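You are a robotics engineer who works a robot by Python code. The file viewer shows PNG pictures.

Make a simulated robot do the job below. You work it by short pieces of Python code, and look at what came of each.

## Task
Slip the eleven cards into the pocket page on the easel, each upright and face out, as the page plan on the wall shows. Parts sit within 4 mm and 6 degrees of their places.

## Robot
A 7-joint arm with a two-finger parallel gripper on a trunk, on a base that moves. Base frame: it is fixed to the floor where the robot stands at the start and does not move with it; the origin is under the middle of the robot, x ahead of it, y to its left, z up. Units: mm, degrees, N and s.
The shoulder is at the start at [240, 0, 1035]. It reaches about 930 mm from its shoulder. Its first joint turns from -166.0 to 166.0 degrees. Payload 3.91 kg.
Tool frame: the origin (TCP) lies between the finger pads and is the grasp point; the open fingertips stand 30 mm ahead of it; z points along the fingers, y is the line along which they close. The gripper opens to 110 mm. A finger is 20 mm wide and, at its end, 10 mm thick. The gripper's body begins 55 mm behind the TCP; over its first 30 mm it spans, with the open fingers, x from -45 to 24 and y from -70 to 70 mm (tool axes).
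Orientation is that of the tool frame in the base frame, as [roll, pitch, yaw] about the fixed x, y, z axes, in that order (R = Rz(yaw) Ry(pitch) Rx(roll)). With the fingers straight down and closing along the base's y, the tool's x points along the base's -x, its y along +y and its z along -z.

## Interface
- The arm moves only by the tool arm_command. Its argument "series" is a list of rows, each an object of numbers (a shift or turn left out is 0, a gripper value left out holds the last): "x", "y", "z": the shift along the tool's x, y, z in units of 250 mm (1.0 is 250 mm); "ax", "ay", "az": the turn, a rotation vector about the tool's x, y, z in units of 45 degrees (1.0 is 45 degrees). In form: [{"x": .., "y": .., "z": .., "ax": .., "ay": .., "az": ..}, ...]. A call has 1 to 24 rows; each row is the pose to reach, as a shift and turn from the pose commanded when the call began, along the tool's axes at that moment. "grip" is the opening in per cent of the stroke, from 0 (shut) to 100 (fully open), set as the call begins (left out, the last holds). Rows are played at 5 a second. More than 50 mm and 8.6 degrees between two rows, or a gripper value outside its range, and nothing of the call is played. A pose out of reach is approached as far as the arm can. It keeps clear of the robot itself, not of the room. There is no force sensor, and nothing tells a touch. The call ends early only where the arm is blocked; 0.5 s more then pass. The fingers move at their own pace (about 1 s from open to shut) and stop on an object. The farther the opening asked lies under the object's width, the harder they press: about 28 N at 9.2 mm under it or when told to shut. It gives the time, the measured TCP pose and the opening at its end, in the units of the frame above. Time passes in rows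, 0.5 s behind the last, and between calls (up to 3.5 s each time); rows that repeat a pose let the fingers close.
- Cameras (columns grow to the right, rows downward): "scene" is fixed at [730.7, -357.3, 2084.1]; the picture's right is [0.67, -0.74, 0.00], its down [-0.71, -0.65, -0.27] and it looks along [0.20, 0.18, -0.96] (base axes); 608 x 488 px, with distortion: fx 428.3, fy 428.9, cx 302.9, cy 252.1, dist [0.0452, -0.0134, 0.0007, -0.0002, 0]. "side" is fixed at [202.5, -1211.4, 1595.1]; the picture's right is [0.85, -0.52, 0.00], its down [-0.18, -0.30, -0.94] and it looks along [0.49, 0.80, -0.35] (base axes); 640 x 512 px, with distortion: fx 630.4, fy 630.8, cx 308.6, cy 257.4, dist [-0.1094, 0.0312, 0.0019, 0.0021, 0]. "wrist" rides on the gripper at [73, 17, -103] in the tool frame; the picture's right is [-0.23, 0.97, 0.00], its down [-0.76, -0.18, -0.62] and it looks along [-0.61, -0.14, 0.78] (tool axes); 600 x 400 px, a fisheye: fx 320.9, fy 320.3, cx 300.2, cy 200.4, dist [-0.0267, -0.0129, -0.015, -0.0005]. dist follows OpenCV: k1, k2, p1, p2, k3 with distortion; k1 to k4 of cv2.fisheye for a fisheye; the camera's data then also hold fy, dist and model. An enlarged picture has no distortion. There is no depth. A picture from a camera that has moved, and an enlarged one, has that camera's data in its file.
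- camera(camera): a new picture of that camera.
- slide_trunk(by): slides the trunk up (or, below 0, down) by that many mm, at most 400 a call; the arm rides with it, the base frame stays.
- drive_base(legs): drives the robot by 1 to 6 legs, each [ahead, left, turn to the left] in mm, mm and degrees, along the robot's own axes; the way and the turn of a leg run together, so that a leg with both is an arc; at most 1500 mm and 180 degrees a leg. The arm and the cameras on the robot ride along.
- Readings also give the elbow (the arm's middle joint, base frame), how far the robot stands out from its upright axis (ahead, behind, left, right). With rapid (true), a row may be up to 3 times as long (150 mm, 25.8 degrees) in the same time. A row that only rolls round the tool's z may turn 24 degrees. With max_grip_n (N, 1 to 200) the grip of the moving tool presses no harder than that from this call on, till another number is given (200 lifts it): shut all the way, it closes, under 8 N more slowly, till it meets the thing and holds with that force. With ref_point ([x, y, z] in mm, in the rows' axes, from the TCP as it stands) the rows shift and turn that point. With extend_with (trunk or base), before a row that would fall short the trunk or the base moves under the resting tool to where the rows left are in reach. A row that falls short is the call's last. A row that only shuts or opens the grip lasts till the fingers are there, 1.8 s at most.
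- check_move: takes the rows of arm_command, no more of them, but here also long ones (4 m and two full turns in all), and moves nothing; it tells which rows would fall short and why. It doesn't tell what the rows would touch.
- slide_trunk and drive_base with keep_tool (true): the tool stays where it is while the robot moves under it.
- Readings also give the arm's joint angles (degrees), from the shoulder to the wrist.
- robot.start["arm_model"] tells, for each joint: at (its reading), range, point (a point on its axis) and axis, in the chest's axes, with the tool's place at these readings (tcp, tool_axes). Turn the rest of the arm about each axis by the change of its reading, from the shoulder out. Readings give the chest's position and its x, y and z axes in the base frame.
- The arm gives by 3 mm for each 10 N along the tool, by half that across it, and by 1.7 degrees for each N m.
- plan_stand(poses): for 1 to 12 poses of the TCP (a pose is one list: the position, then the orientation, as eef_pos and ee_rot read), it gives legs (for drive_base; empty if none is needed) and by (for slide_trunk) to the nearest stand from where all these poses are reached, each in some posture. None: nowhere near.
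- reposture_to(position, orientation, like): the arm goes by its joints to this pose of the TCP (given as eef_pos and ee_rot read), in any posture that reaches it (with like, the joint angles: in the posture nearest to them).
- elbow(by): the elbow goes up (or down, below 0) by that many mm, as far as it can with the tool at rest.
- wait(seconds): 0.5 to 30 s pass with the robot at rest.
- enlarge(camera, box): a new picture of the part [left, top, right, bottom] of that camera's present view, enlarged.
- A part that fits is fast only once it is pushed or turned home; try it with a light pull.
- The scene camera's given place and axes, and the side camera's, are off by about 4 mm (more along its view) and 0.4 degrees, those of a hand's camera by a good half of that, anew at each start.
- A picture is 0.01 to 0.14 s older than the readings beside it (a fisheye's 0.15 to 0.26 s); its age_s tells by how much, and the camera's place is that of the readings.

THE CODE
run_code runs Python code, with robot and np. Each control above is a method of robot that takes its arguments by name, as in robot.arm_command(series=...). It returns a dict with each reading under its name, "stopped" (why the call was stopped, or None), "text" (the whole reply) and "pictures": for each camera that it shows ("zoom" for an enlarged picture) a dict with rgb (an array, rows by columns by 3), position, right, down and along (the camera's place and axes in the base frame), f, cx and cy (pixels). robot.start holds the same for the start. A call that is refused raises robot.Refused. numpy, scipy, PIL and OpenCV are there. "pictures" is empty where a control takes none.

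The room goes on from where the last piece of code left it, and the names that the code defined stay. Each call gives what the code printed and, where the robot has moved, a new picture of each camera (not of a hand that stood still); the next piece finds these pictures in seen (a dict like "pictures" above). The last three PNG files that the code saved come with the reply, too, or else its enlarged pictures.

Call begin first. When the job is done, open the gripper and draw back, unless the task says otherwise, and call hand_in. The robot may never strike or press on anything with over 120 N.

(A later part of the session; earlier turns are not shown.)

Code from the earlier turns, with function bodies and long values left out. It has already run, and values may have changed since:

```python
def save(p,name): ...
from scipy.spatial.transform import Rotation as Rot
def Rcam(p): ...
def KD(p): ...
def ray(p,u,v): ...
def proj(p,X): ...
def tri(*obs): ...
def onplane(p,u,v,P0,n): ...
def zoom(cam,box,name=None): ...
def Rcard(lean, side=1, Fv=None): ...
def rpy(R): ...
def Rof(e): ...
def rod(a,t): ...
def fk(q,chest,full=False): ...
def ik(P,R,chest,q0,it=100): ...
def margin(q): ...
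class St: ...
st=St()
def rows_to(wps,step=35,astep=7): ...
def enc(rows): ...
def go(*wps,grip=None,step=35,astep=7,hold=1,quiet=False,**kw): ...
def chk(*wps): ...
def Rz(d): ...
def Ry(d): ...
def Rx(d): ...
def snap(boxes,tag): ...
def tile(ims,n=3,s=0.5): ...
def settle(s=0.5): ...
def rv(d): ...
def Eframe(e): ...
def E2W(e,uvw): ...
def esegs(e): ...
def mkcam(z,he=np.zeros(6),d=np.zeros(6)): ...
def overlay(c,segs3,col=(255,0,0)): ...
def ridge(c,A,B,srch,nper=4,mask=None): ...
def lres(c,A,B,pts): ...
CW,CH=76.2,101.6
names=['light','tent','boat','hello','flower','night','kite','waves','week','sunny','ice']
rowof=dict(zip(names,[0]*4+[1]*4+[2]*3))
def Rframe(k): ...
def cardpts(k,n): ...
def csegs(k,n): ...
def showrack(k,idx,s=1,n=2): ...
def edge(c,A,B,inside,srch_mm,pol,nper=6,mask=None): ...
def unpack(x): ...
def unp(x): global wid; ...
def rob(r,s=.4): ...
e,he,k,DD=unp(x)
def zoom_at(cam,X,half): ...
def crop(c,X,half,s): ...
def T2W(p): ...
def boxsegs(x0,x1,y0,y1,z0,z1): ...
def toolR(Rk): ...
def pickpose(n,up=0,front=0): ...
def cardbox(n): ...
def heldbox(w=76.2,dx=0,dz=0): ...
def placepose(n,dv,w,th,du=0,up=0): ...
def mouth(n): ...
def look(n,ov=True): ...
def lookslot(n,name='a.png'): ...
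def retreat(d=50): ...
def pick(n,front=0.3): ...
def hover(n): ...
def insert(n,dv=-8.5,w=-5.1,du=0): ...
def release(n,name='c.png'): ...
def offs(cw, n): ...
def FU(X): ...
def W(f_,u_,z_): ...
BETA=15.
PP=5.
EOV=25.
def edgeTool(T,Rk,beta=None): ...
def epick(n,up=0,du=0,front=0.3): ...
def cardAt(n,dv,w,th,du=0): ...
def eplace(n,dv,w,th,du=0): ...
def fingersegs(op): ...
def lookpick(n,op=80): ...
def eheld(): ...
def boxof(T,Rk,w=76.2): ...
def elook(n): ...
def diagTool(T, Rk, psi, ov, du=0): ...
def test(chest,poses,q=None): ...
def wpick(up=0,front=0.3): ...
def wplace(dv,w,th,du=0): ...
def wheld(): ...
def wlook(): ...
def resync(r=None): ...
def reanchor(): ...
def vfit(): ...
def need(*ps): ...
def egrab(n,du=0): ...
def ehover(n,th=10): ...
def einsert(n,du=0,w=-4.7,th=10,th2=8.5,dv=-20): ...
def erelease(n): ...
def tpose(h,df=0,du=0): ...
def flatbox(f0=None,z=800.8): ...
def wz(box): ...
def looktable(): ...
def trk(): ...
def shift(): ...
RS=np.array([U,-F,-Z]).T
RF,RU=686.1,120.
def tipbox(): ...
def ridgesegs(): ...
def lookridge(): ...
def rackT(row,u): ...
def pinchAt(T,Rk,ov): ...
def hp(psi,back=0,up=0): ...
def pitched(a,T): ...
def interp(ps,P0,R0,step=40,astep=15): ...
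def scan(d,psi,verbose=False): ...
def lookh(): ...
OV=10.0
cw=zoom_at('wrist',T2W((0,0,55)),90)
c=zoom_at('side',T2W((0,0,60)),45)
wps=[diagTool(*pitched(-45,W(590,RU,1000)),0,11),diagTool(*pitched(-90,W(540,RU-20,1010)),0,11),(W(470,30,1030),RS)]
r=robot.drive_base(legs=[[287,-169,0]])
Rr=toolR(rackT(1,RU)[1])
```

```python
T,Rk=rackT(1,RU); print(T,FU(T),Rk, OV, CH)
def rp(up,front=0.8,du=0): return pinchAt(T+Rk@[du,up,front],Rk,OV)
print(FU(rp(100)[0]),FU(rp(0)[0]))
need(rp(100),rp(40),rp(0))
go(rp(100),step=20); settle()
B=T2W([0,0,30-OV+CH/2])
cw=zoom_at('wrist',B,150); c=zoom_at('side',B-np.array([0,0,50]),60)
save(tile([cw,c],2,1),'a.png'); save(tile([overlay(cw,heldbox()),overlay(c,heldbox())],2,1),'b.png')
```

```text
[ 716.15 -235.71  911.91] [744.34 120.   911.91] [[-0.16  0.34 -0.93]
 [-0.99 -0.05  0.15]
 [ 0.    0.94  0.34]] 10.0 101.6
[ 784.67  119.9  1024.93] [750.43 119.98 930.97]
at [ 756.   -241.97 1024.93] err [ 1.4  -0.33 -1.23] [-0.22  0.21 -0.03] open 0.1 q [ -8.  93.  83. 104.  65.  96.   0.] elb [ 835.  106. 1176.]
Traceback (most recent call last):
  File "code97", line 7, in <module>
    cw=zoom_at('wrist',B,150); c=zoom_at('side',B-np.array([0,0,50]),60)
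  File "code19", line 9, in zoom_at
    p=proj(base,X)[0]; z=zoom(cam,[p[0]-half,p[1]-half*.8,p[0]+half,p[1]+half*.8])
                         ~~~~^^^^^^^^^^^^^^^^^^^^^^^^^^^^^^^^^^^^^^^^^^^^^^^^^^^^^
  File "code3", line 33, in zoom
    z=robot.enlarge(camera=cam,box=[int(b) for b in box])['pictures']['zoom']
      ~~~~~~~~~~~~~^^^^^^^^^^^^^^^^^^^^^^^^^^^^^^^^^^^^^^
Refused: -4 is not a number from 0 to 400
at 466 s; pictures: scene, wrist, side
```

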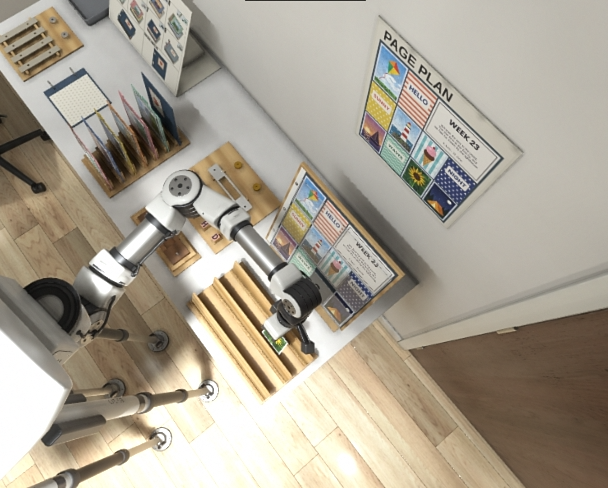

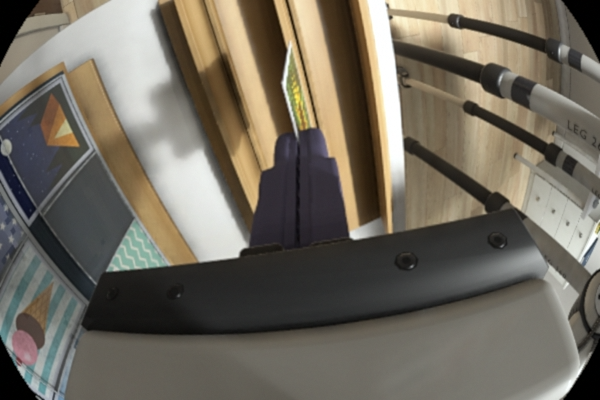

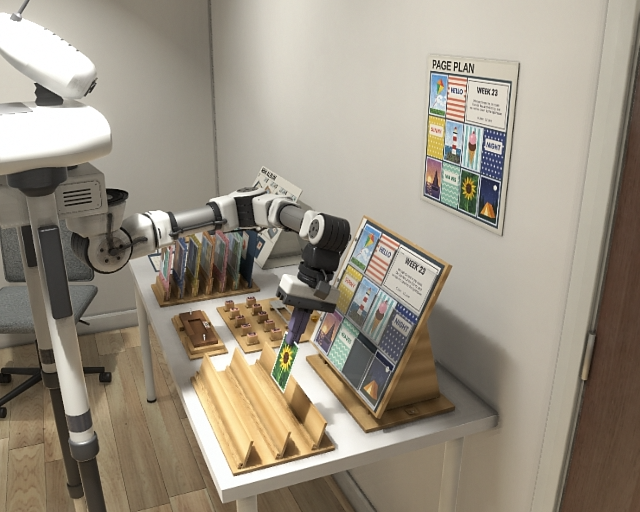

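```python
def lookheld(hw=75,hs=45,up=None):
    B=T2W([0,0,30-OV+CH*0.7])
    cw=zoom_at('wrist',B,hw); c=zoom_at('side',B,hs)
    segs=heldbox()
    save(tile([cw,c],2,1),'a.png')
    save(tile([overlay(dict(cw,rgb=overlay(cw,boxof(T,Rk),(0,255,0))),segs),overlay(dict(c,rgb=overlay(c,boxof(T,Rk),(0,255,0))),segs)],2,1),'b.png')
    return cw,c
cw,c=lookheld()
```

```text
at 466 s; pictures: a.png, b.png
```

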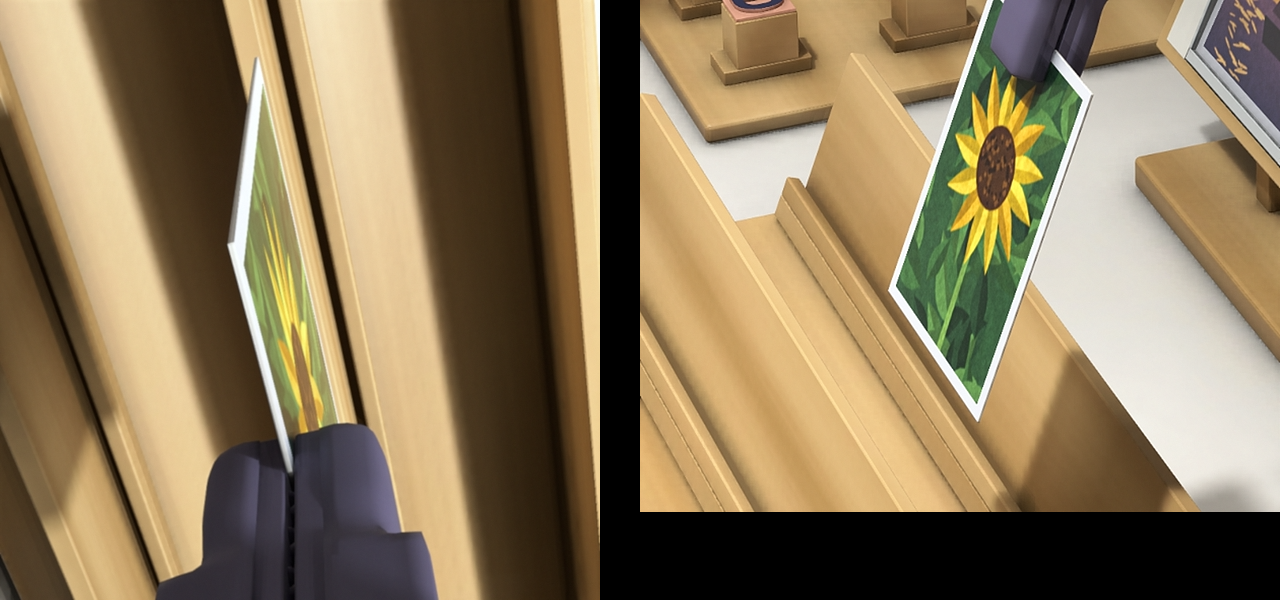

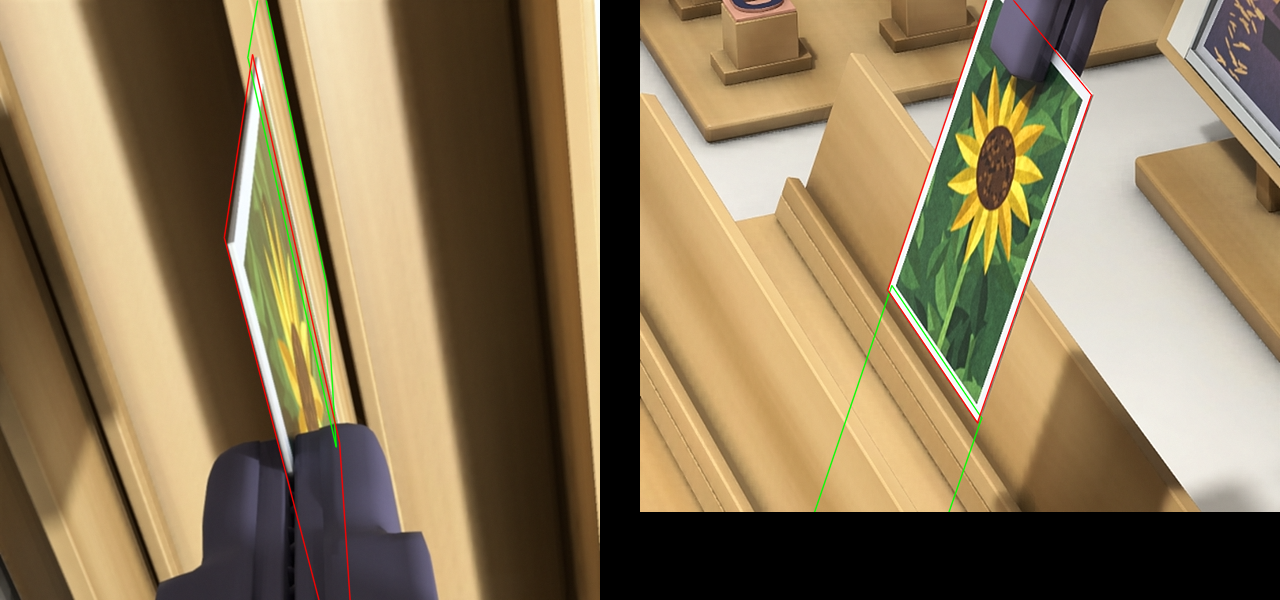

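```python
go(rp(60,3),rp(40,2.5),step=10,quiet=True); go(rp(18,1.5),step=6); settle()
def lookb(hw=45,hs=35):
    B=T2W([0,0,30-OV+CH])
    cw=zoom_at('wrist',B+Rk[:,0]*10,hw); c=zoom_at('side',B,hs)
    segs=heldbox()
    save(tile([cw,c],2,1),'a.png')
    save(tile([overlay(dict(cw,rgb=overlay(cw,boxof(T,Rk),(0,255,0))),segs),overlay(dict(c,rgb=overlay(c,boxof(T,Rk),(0,255,0))),segs)],2,1),'b.png')
    return cw,c
cw,c=lookb()
```

```text
at [ 727.61 -237.51  948.13] err [ 2.09 -1.79  0.77] [-0.22  0.21 -0.03] open 0.1 q [ -8.  88.  90. 110.  72.  89.  -2.] elb [ 833.  111. 1137.]
at 469 s; pictures: scene, wrist, side, a.png, b.png
```

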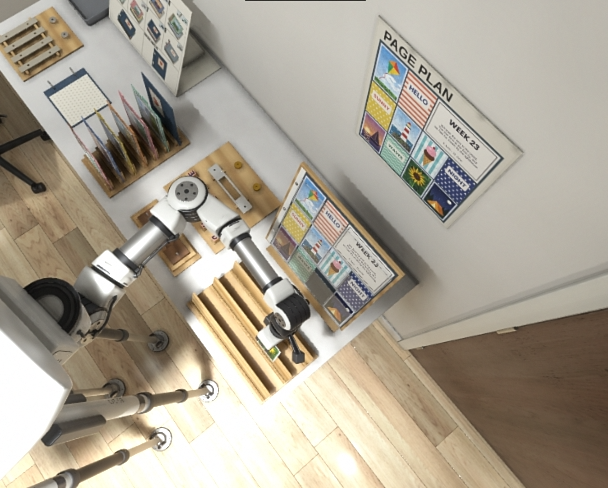

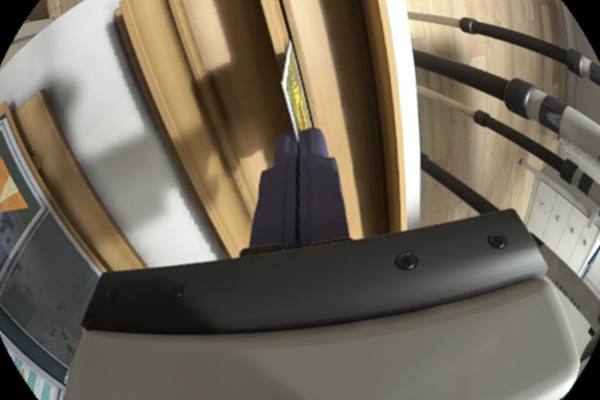

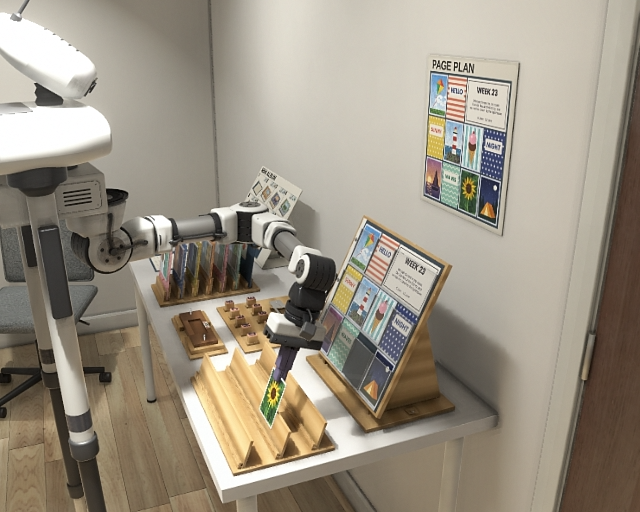

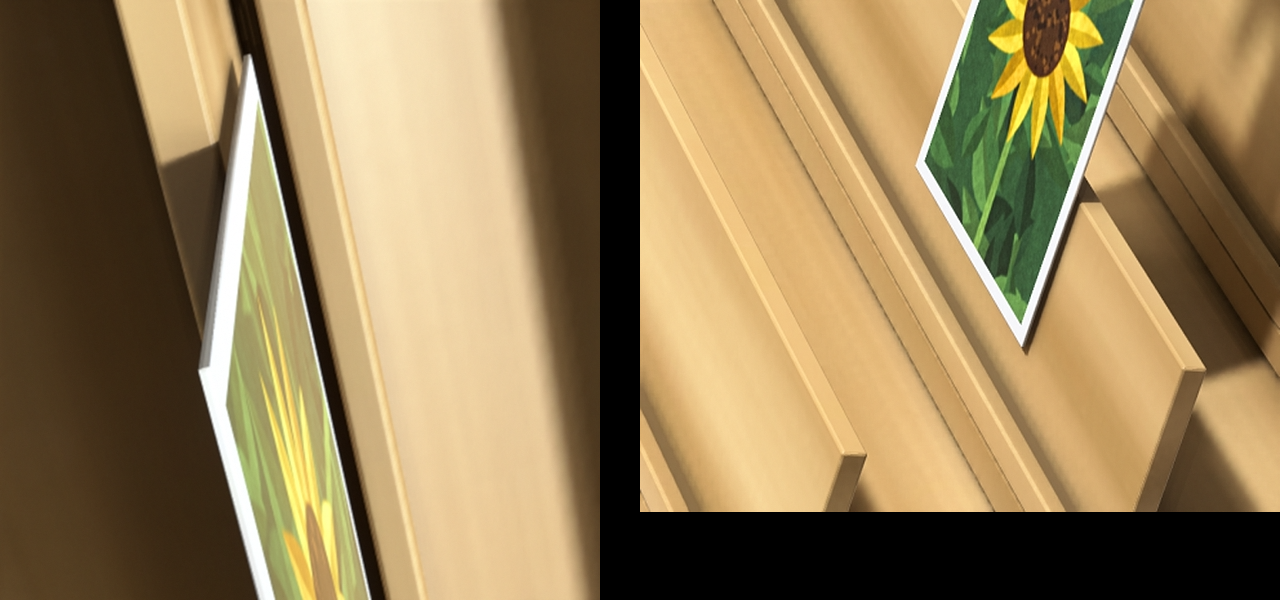

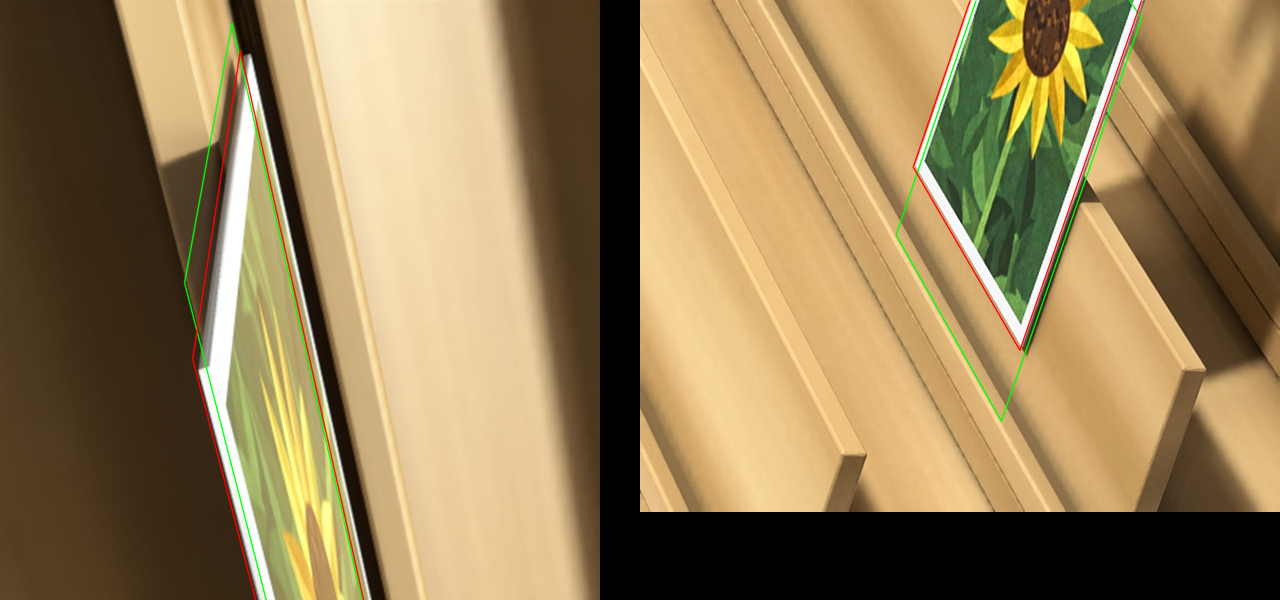

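```python
go(rp(12,0.6),step=3,quiet=True); go(rp(5,0.6),step=2); settle(); cw,c=lookb()
```

```text
at [ 724.05 -236.95  935.6 ] err [ 0.85 -0.45  0.1 ] [-0.22  0.21 -0.03] open 0.1 q [ -9.  87.  92. 111.  74.  88.  -2.] elb [ 832.  116. 1132.]
at 472 s; pictures: scene, wrist, side, a.png, b.png
```

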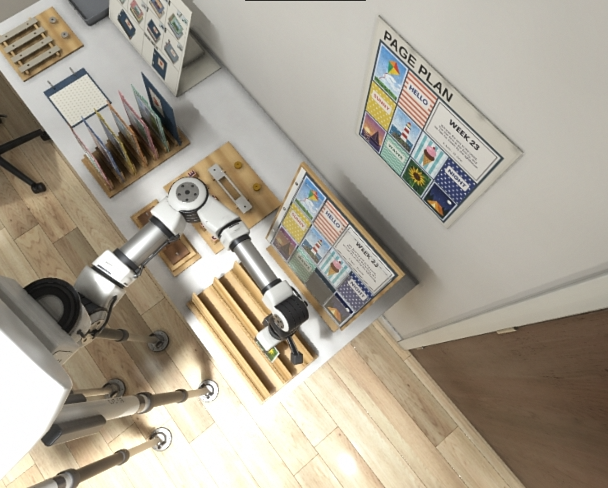

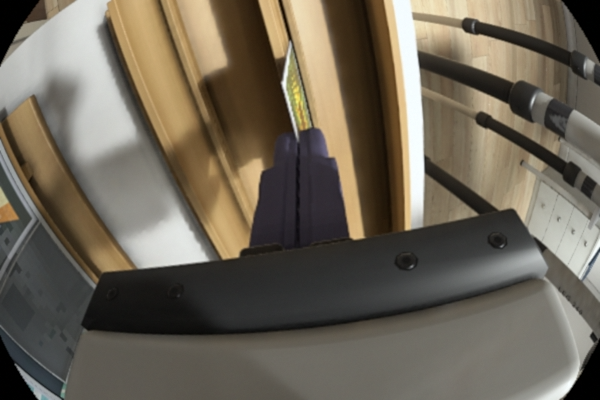

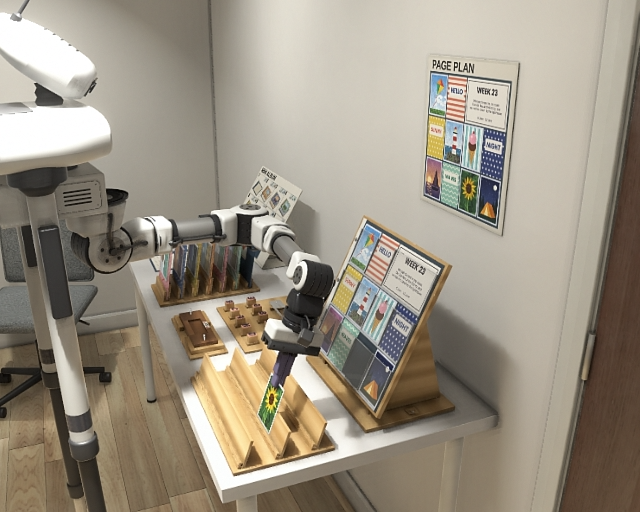

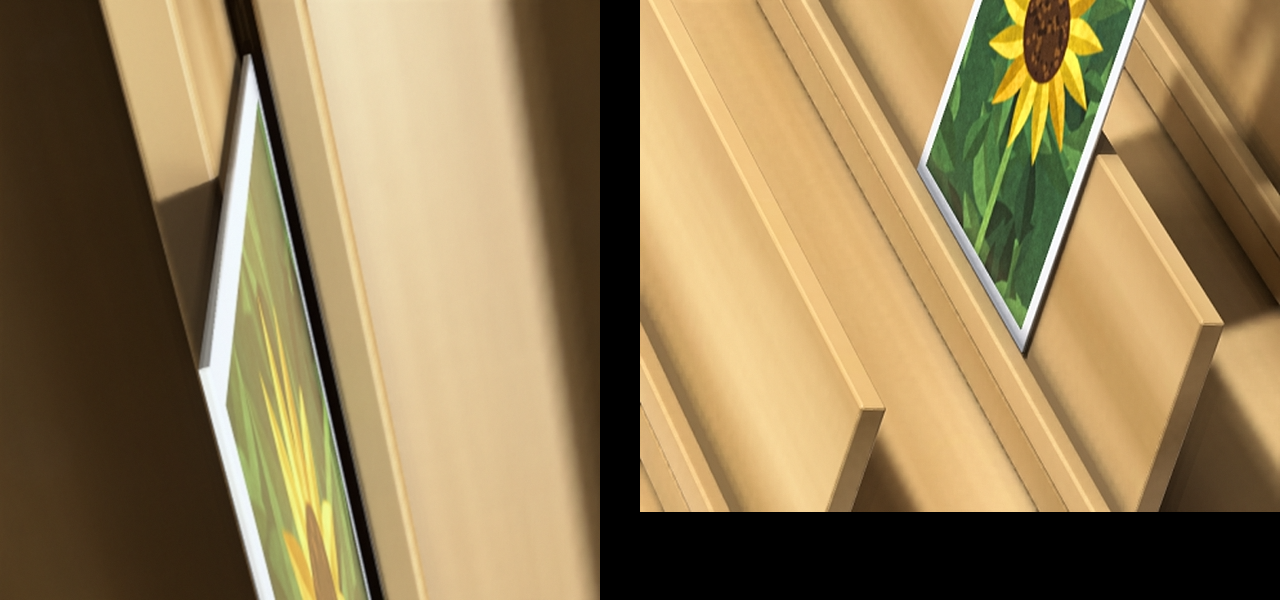

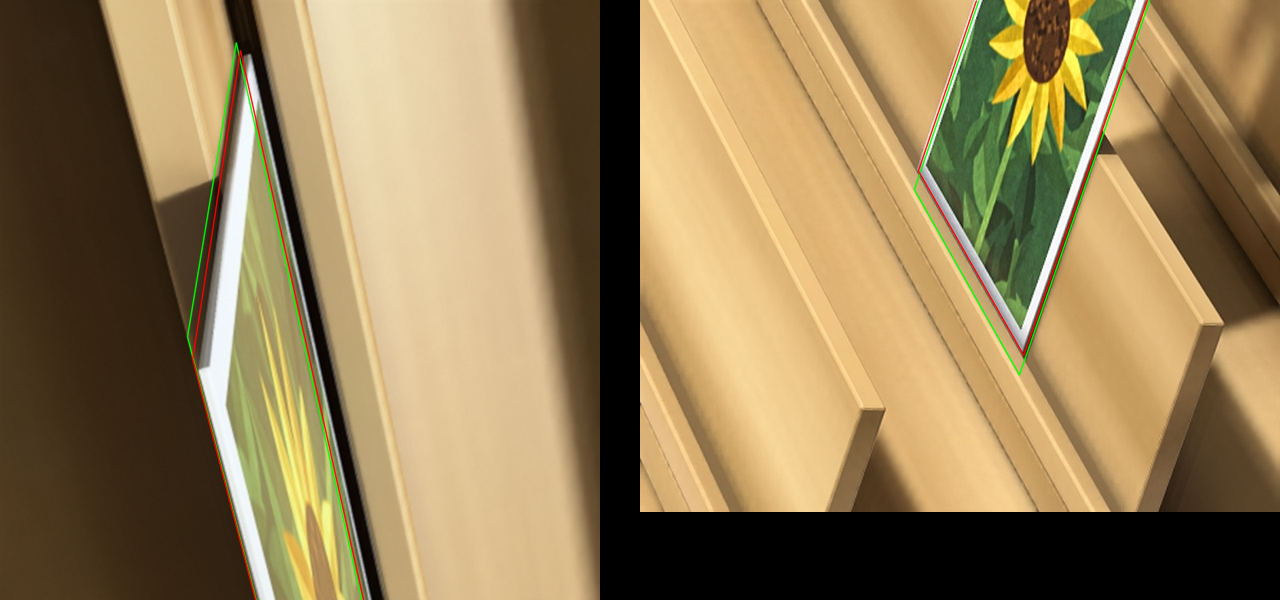

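```python
go(rp(1,0.5),step=2); settle(); cw,c=lookb()
```

```text
at [ 722.79 -236.75  931.81] err [ 2.81  0.35 -0.11] [-0.22  0.21 -0.03] open 0.1 q [ -9.  86.  92. 111.  74.  88.  -2.] elb [ 836.  113. 1129.]
at 473 s; pictures: scene, wrist, side, a.png, b.png
```

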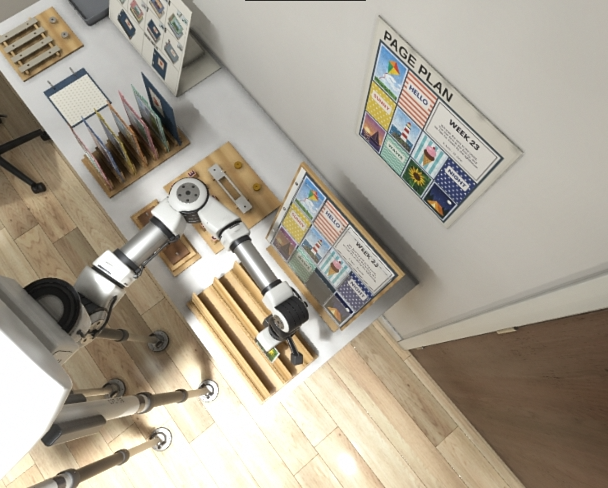

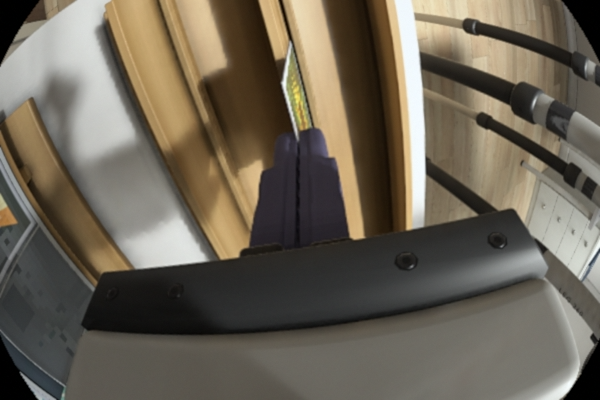

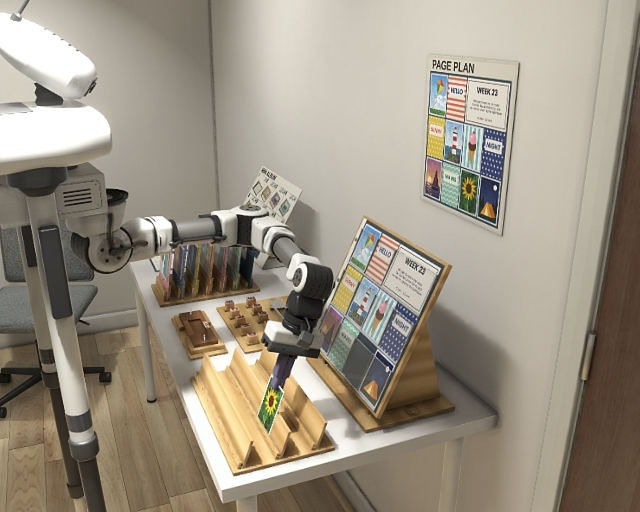

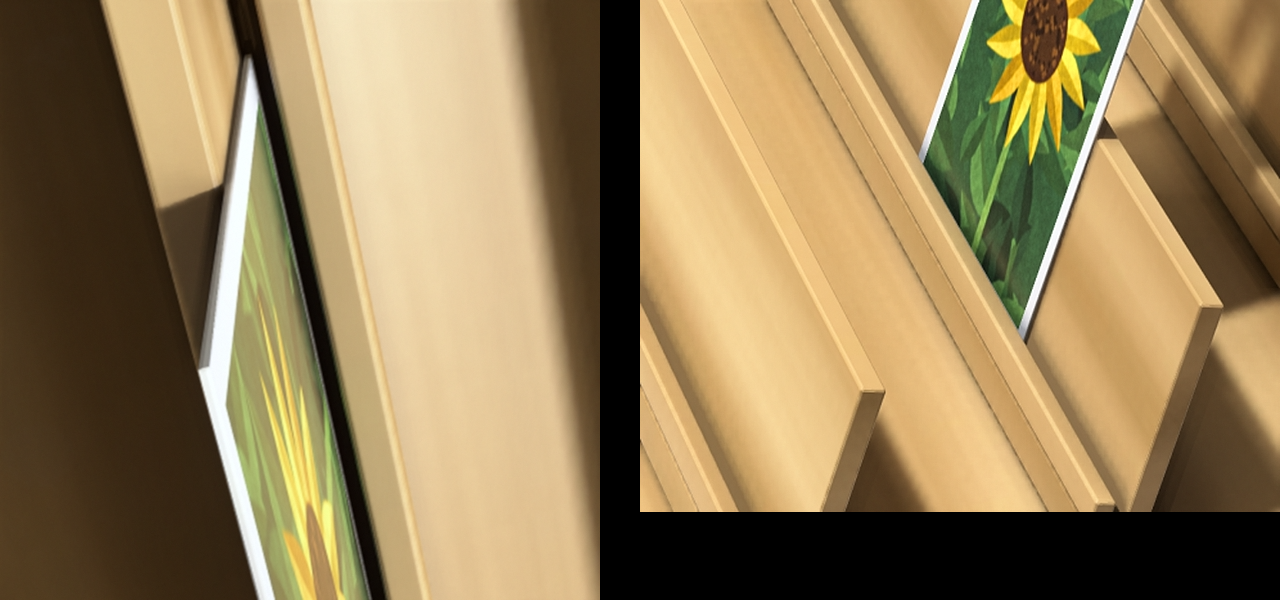

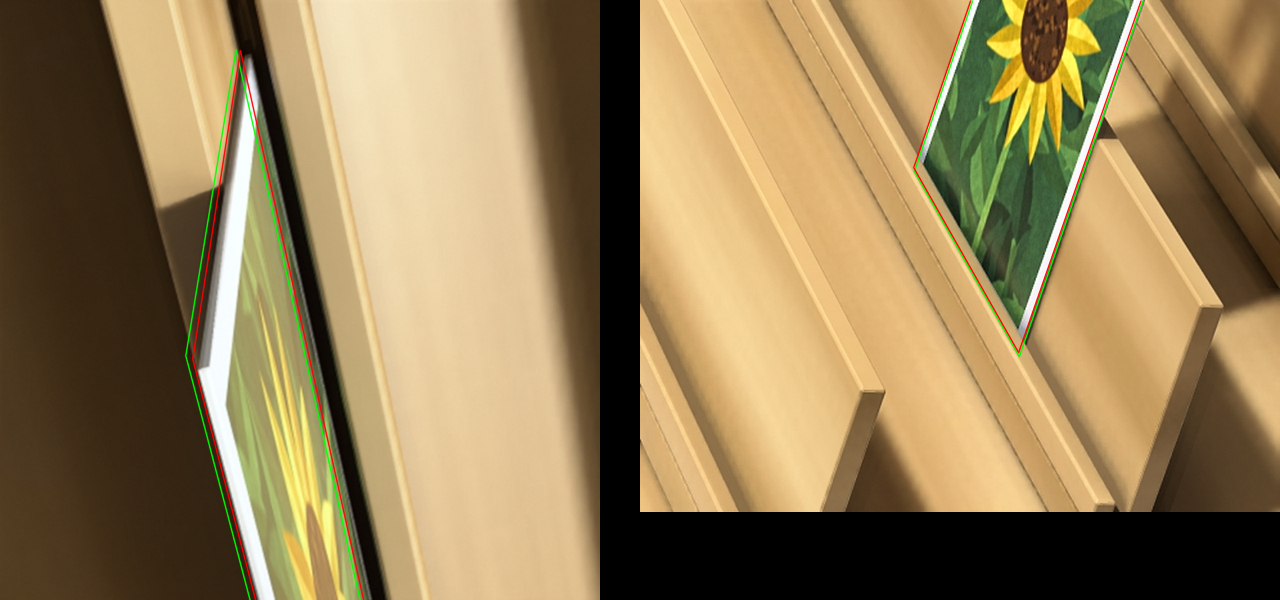

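```python
go(grip=7,hold=5); settle(1); 
cw,c=lookb(); save(tile([cw,c],2,1),'c.png')
go(rp(25,0.5),step=5,quiet=True); go(rp(70,0.5),step=15); settle()
n='flower'
i=7+names.index(n); k[i]+=120-FU(cardpts(k,n)[0])[1]; print(k[i],FU(cardpts(k,n)[0]))
c=zoom_at('side',T-Rk[:,1]*50,50); cw=zoom_at('wrist',T,70)
save(tile([cw,c],2,1),'a.png'); save(tile([overlay(cw,cardbox(n)),overlay(c,cardbox(n))],2,1),'b.png')
```

```text
at [ 722.79 -236.75  931.81] err [ 1.51 -0.05 -0.51] [-0.22  0.21 -0.03] open 7.8 q [ -8.  86.  92. 111.  74.  88.  -2.] elb [ 836.  113. 1129.]
at [ 746.13 -240.42  996.64] err [ 0.27 -0.18 -1.04] [-0.22  0.21 -0.03] open 7.8 q [ -8.  90.  86. 107.  69.  94.  -1.] elb [ 839.  112. 1163.]
250.07464163015203 [744.34 120.   911.91]
at 479 s; pictures: scene, wrist, side, c.png, a.png, b.png
```

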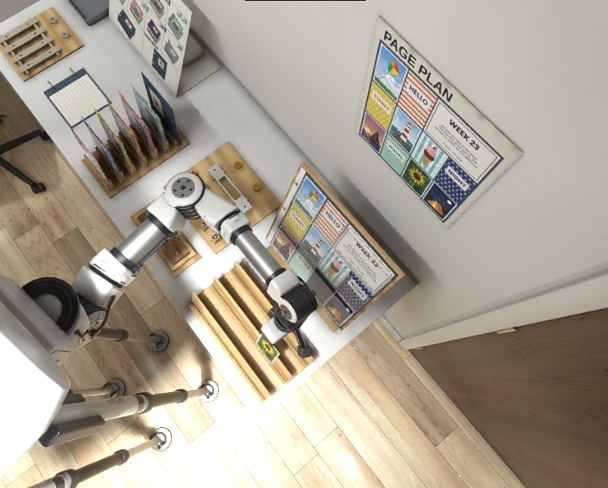

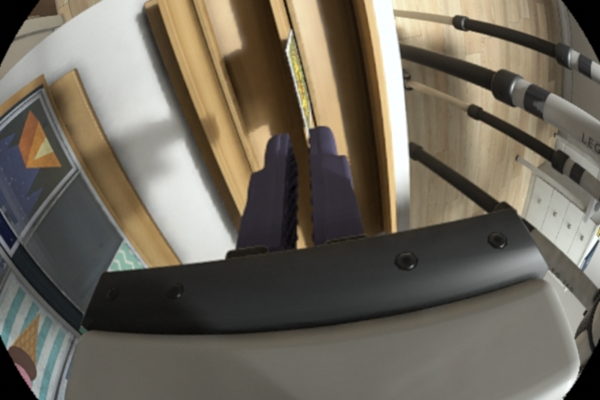

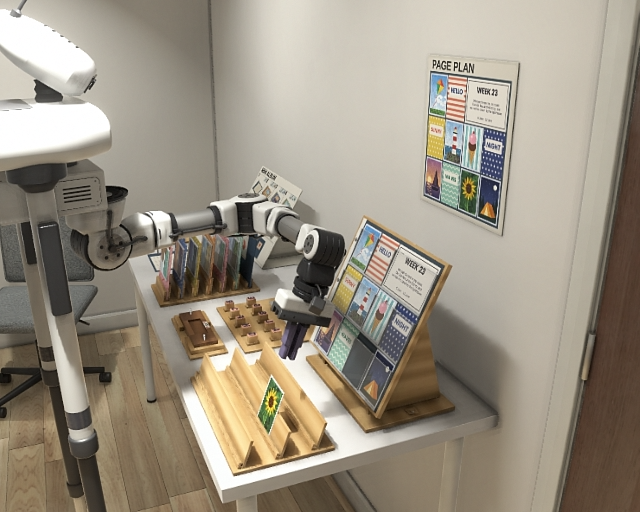

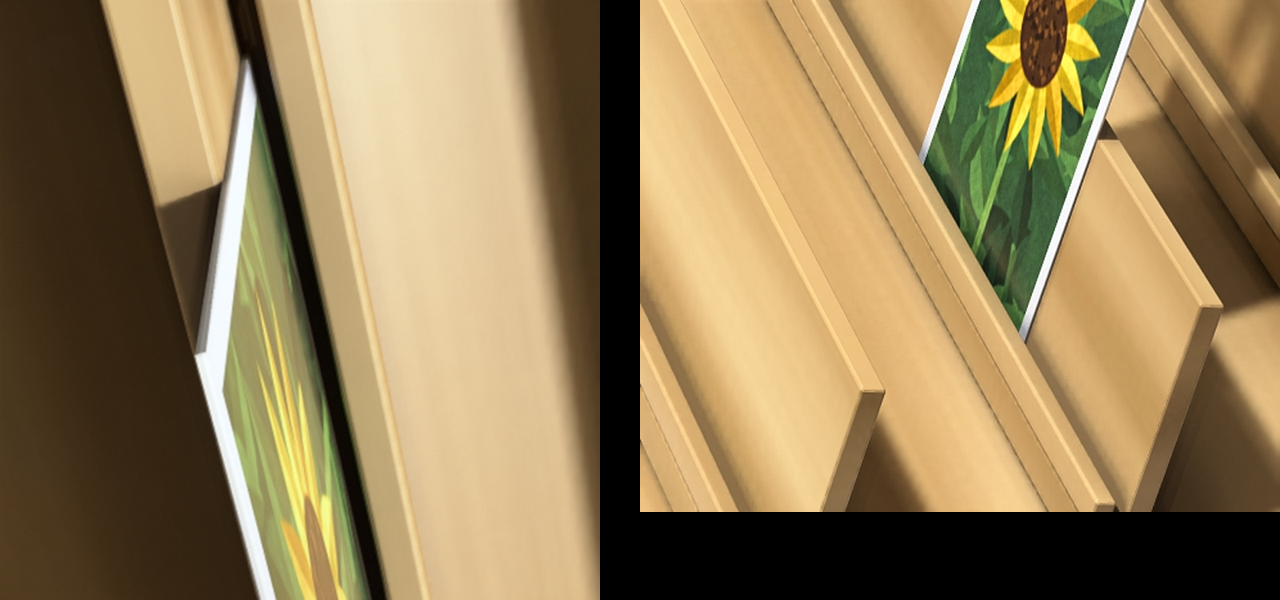

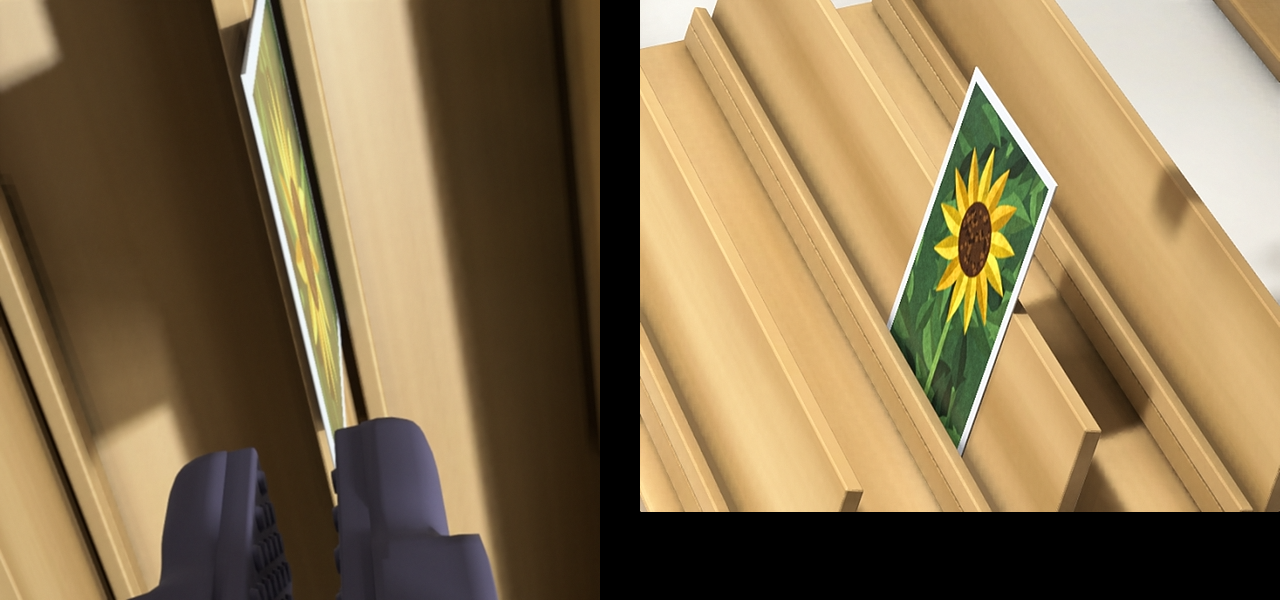

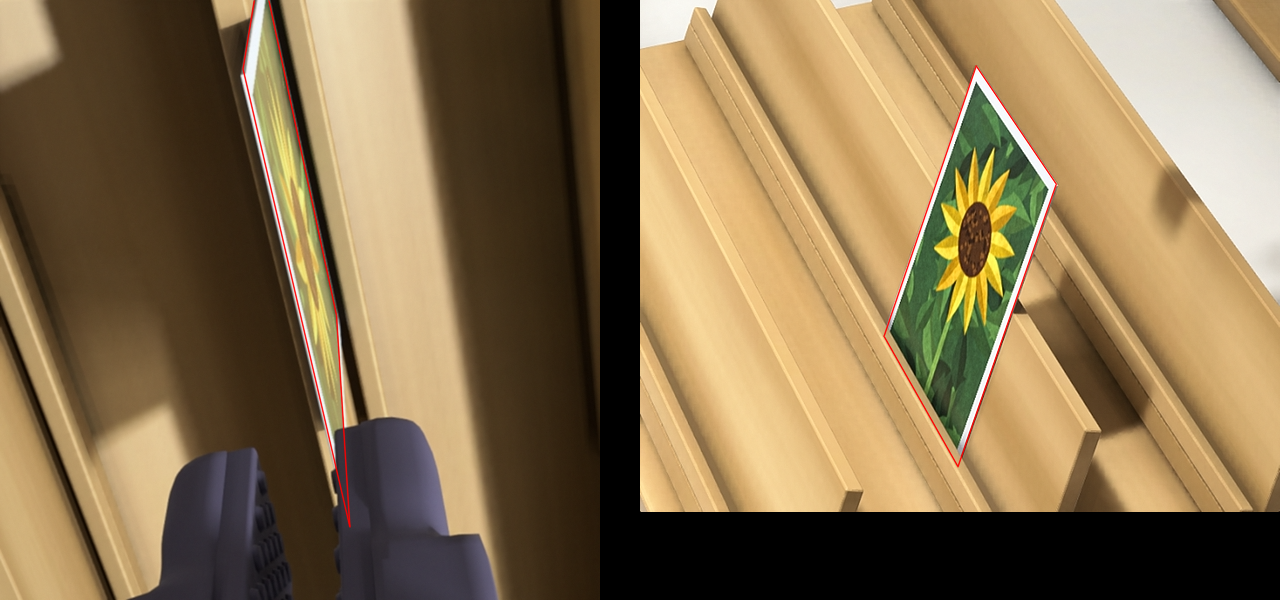

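```python
n='flower'
print(BETA, FU(epick(n,130)[0]), np.degrees(Rot.from_matrix(epick(n,130)[1]@st.R.T).magnitude()))
p1=(W(770,120,1045),st.R)
need(p1,epick(n,130),epick(n,33),epick(n),epick(n,135),eplace(n,20,45,12),eplace(n,5,-5,10),eplace(n,-22,-5,8))
go(p1,step=20,quiet=True)
go(epick(n,130),grip=77,step=25,astep=6)
settle()
```

```text
15.0 [ 777.37  119.89 1039.71] 90.97620040160074
at [ 748.79 -240.8  1039.71] err [-0.09 -0.9   0.29] [-0.03  0.08 -0.22] open 85.0 q [ -8.  93.  80. 114.  78.  97.  82.] elb [ 837.  108. 1192.]
at 485 s; pictures: scene, wrist, side
```

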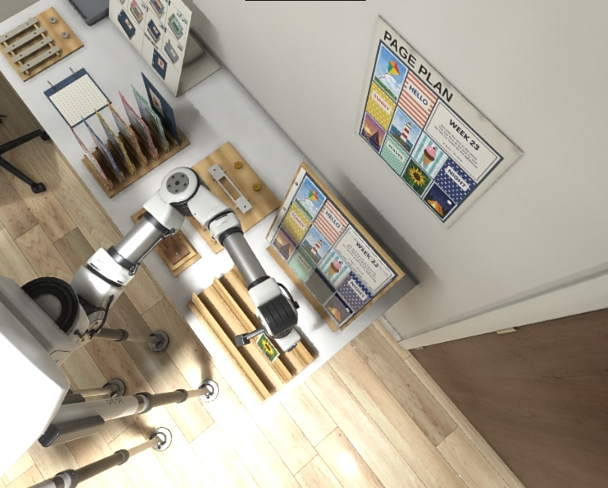

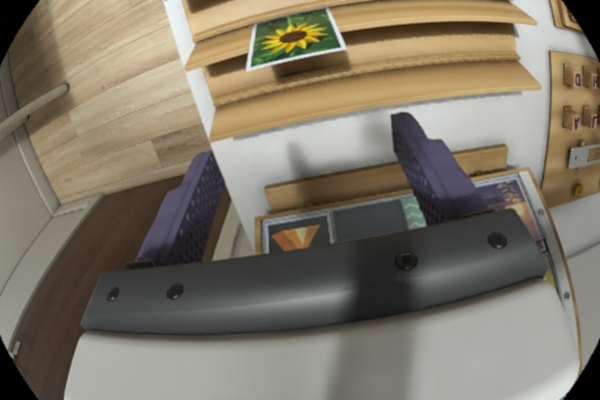

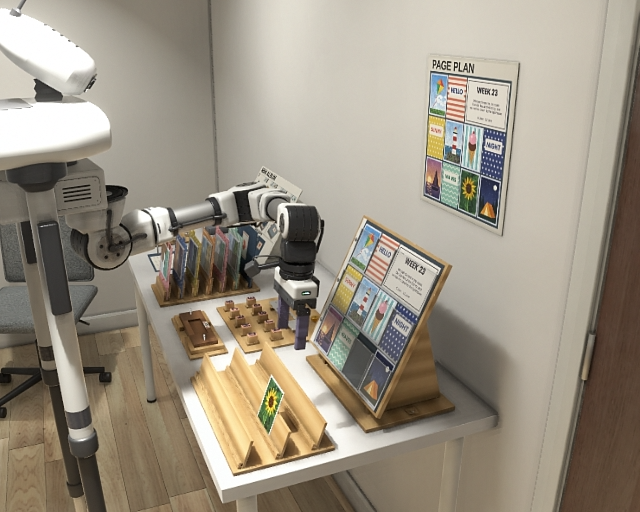

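```python
go(epick(n,33),step=20); settle()
T,Rk=cardpts(k,n)
def lookpick2(n,hw=120):
    T,Rk=cardpts(k,n)
    cw=zoom_at('wrist',T,hw); c=zoom_at('side',T-Rk[:,1]*15,40)
    save(tile([cw,c],2,1),'a.png'); save(tile([overlay(cw,cardbox(n)),overlay(c,cardbox(n))],2,1),'b.png'); return cw,c
try: cw,c=lookpick(n)
except Exception as e: print(e); cw,c=lookpick2(n)
```

```text
at [ 715.98 -235.65  948.58] err [ 1.12 -0.15  0.42] [ 0.06  0.07 -0.13] open 85.0 q [ -8.  87.  90. 120.  87.  90.  77.] elb [ 836.  112. 1145.]
at 487 s; pictures: scene, wrist, side, a.png, b.png
```

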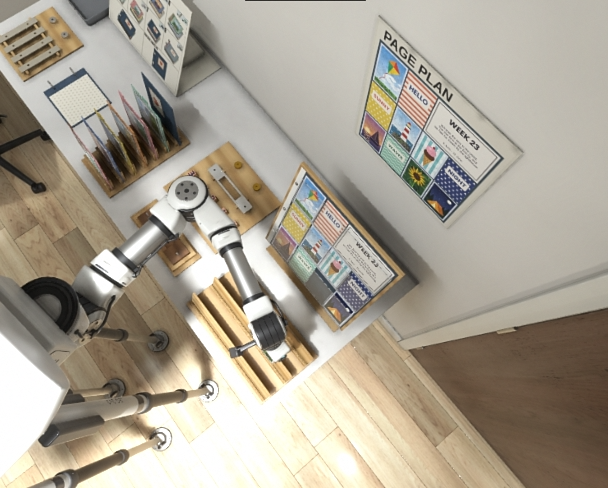

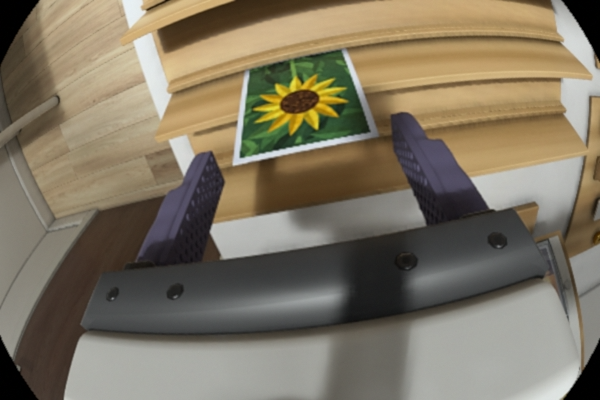

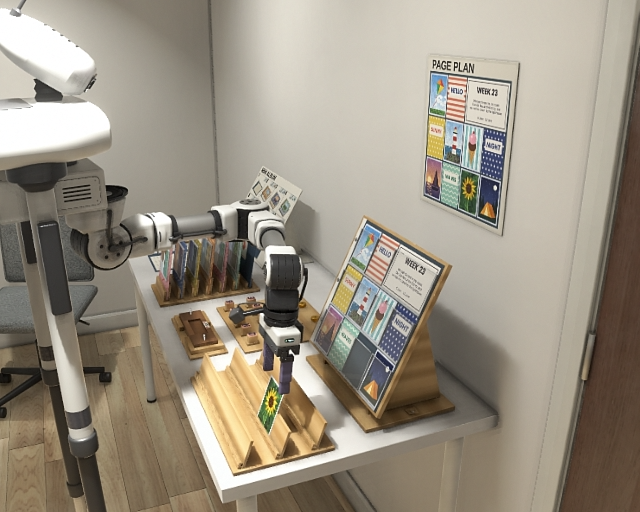

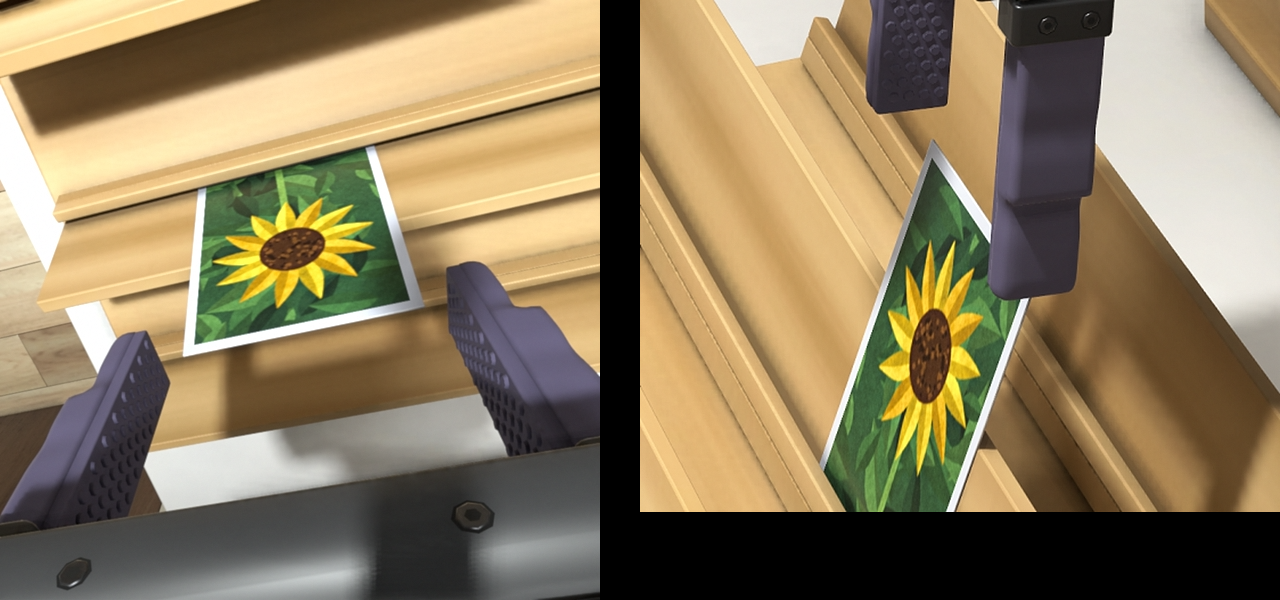

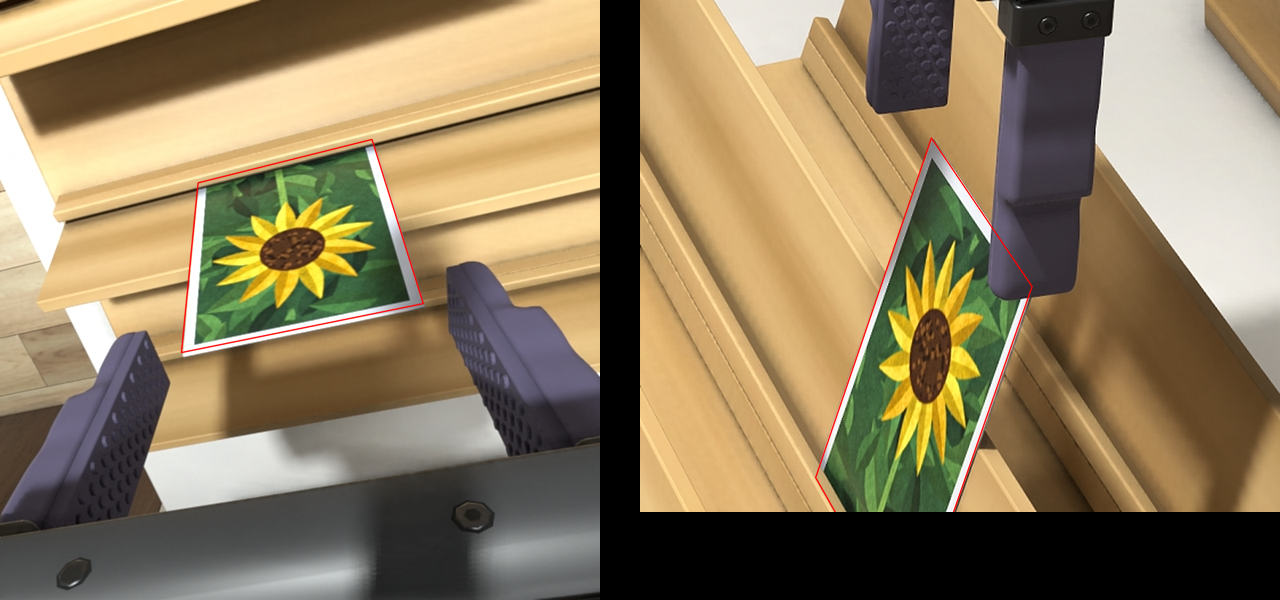

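```python
print(PP,EOV,BETA)
T,Rk=cardpts(k,n)
# top corners in wrist zoom
for px in [(184,356),(424.5,306)]:
    for ax,nm in [(Rk[:,1],'top plane')]:
        try: X=onplane(cw,px,T,ax); print(nm,Rk.T@(np.ravel(X)-T))
        except Exception as e: print(e)
```

```text
5.0 25.0 15.0
onplane() missing 1 required positional argument: 'n'
onplane() missing 1 required positional argument: 'n'
at 487 s; pictures: none, as the robot has not moved
```

```python
print(cw['rgb'].shape,c['rgb'].shape)
for px in [(184,356),(424.5,306)]:
    X=onplane(cw,*px,T,Rk[:,1]); print(Rk.T@(X-T))
X=onplane(c,934-640,141,T,Rk[:,1]); print(Rk.T@(X-T))
print(Rk.T@(tri([(cw,424.5,306),(c,294,141)])[0]-T) if False else '')
```

```text
(600, 600, 3) (512, 640, 3)
[37.86  0.   -1.94]
[-38.57  -0.    -1.28]
[-36.24  -0.    -0.09]
at 487 s; pictures: none, as the robot has not moved
```

```python
du=-0.3; fr=-0.7
go(epick(n,25,du=du,front=fr),step=4,quiet=True); go(epick(n,0,du=du,front=fr),step=5); settle()
r=go(grip=66,max_grip_n=6,hold=6,quiet=True); r=settle(); print('grip',r['opening'])
if not 74.5<r['opening']<77: raise RuntimeError('grip')
go(epick(n,20,du=du,front=fr+0.3),step=5,quiet=True); go(epick(n,135,du=du,front=fr+1),step=20,quiet=True); r=settle(); print(r['opening'])
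Th,Rh=eheld()
cw=zoom_at('wrist',Th-Rh[:,1]*30,100); c=zoom_at('side',Th-Rh[:,1]*45,50)
hb=boxof(Th,Rh)
save(tile([cw,c],2,1),'a.png'); save(tile([overlay(cw,hb),overlay(c,hb)],2,1),'b.png')
```

```text
at [ 705.79 -233.75  917.23] err [ 0.21 -0.65  0.07] [ 0.06  0.07 -0.13] open 85.0 q [ -8.  85.  94. 121.  91.  88.  76.] elb [ 834.  108. 1131.]
grip 75.8
75.8
at 496 s; pictures: scene, wrist, side, a.png, b.png
```

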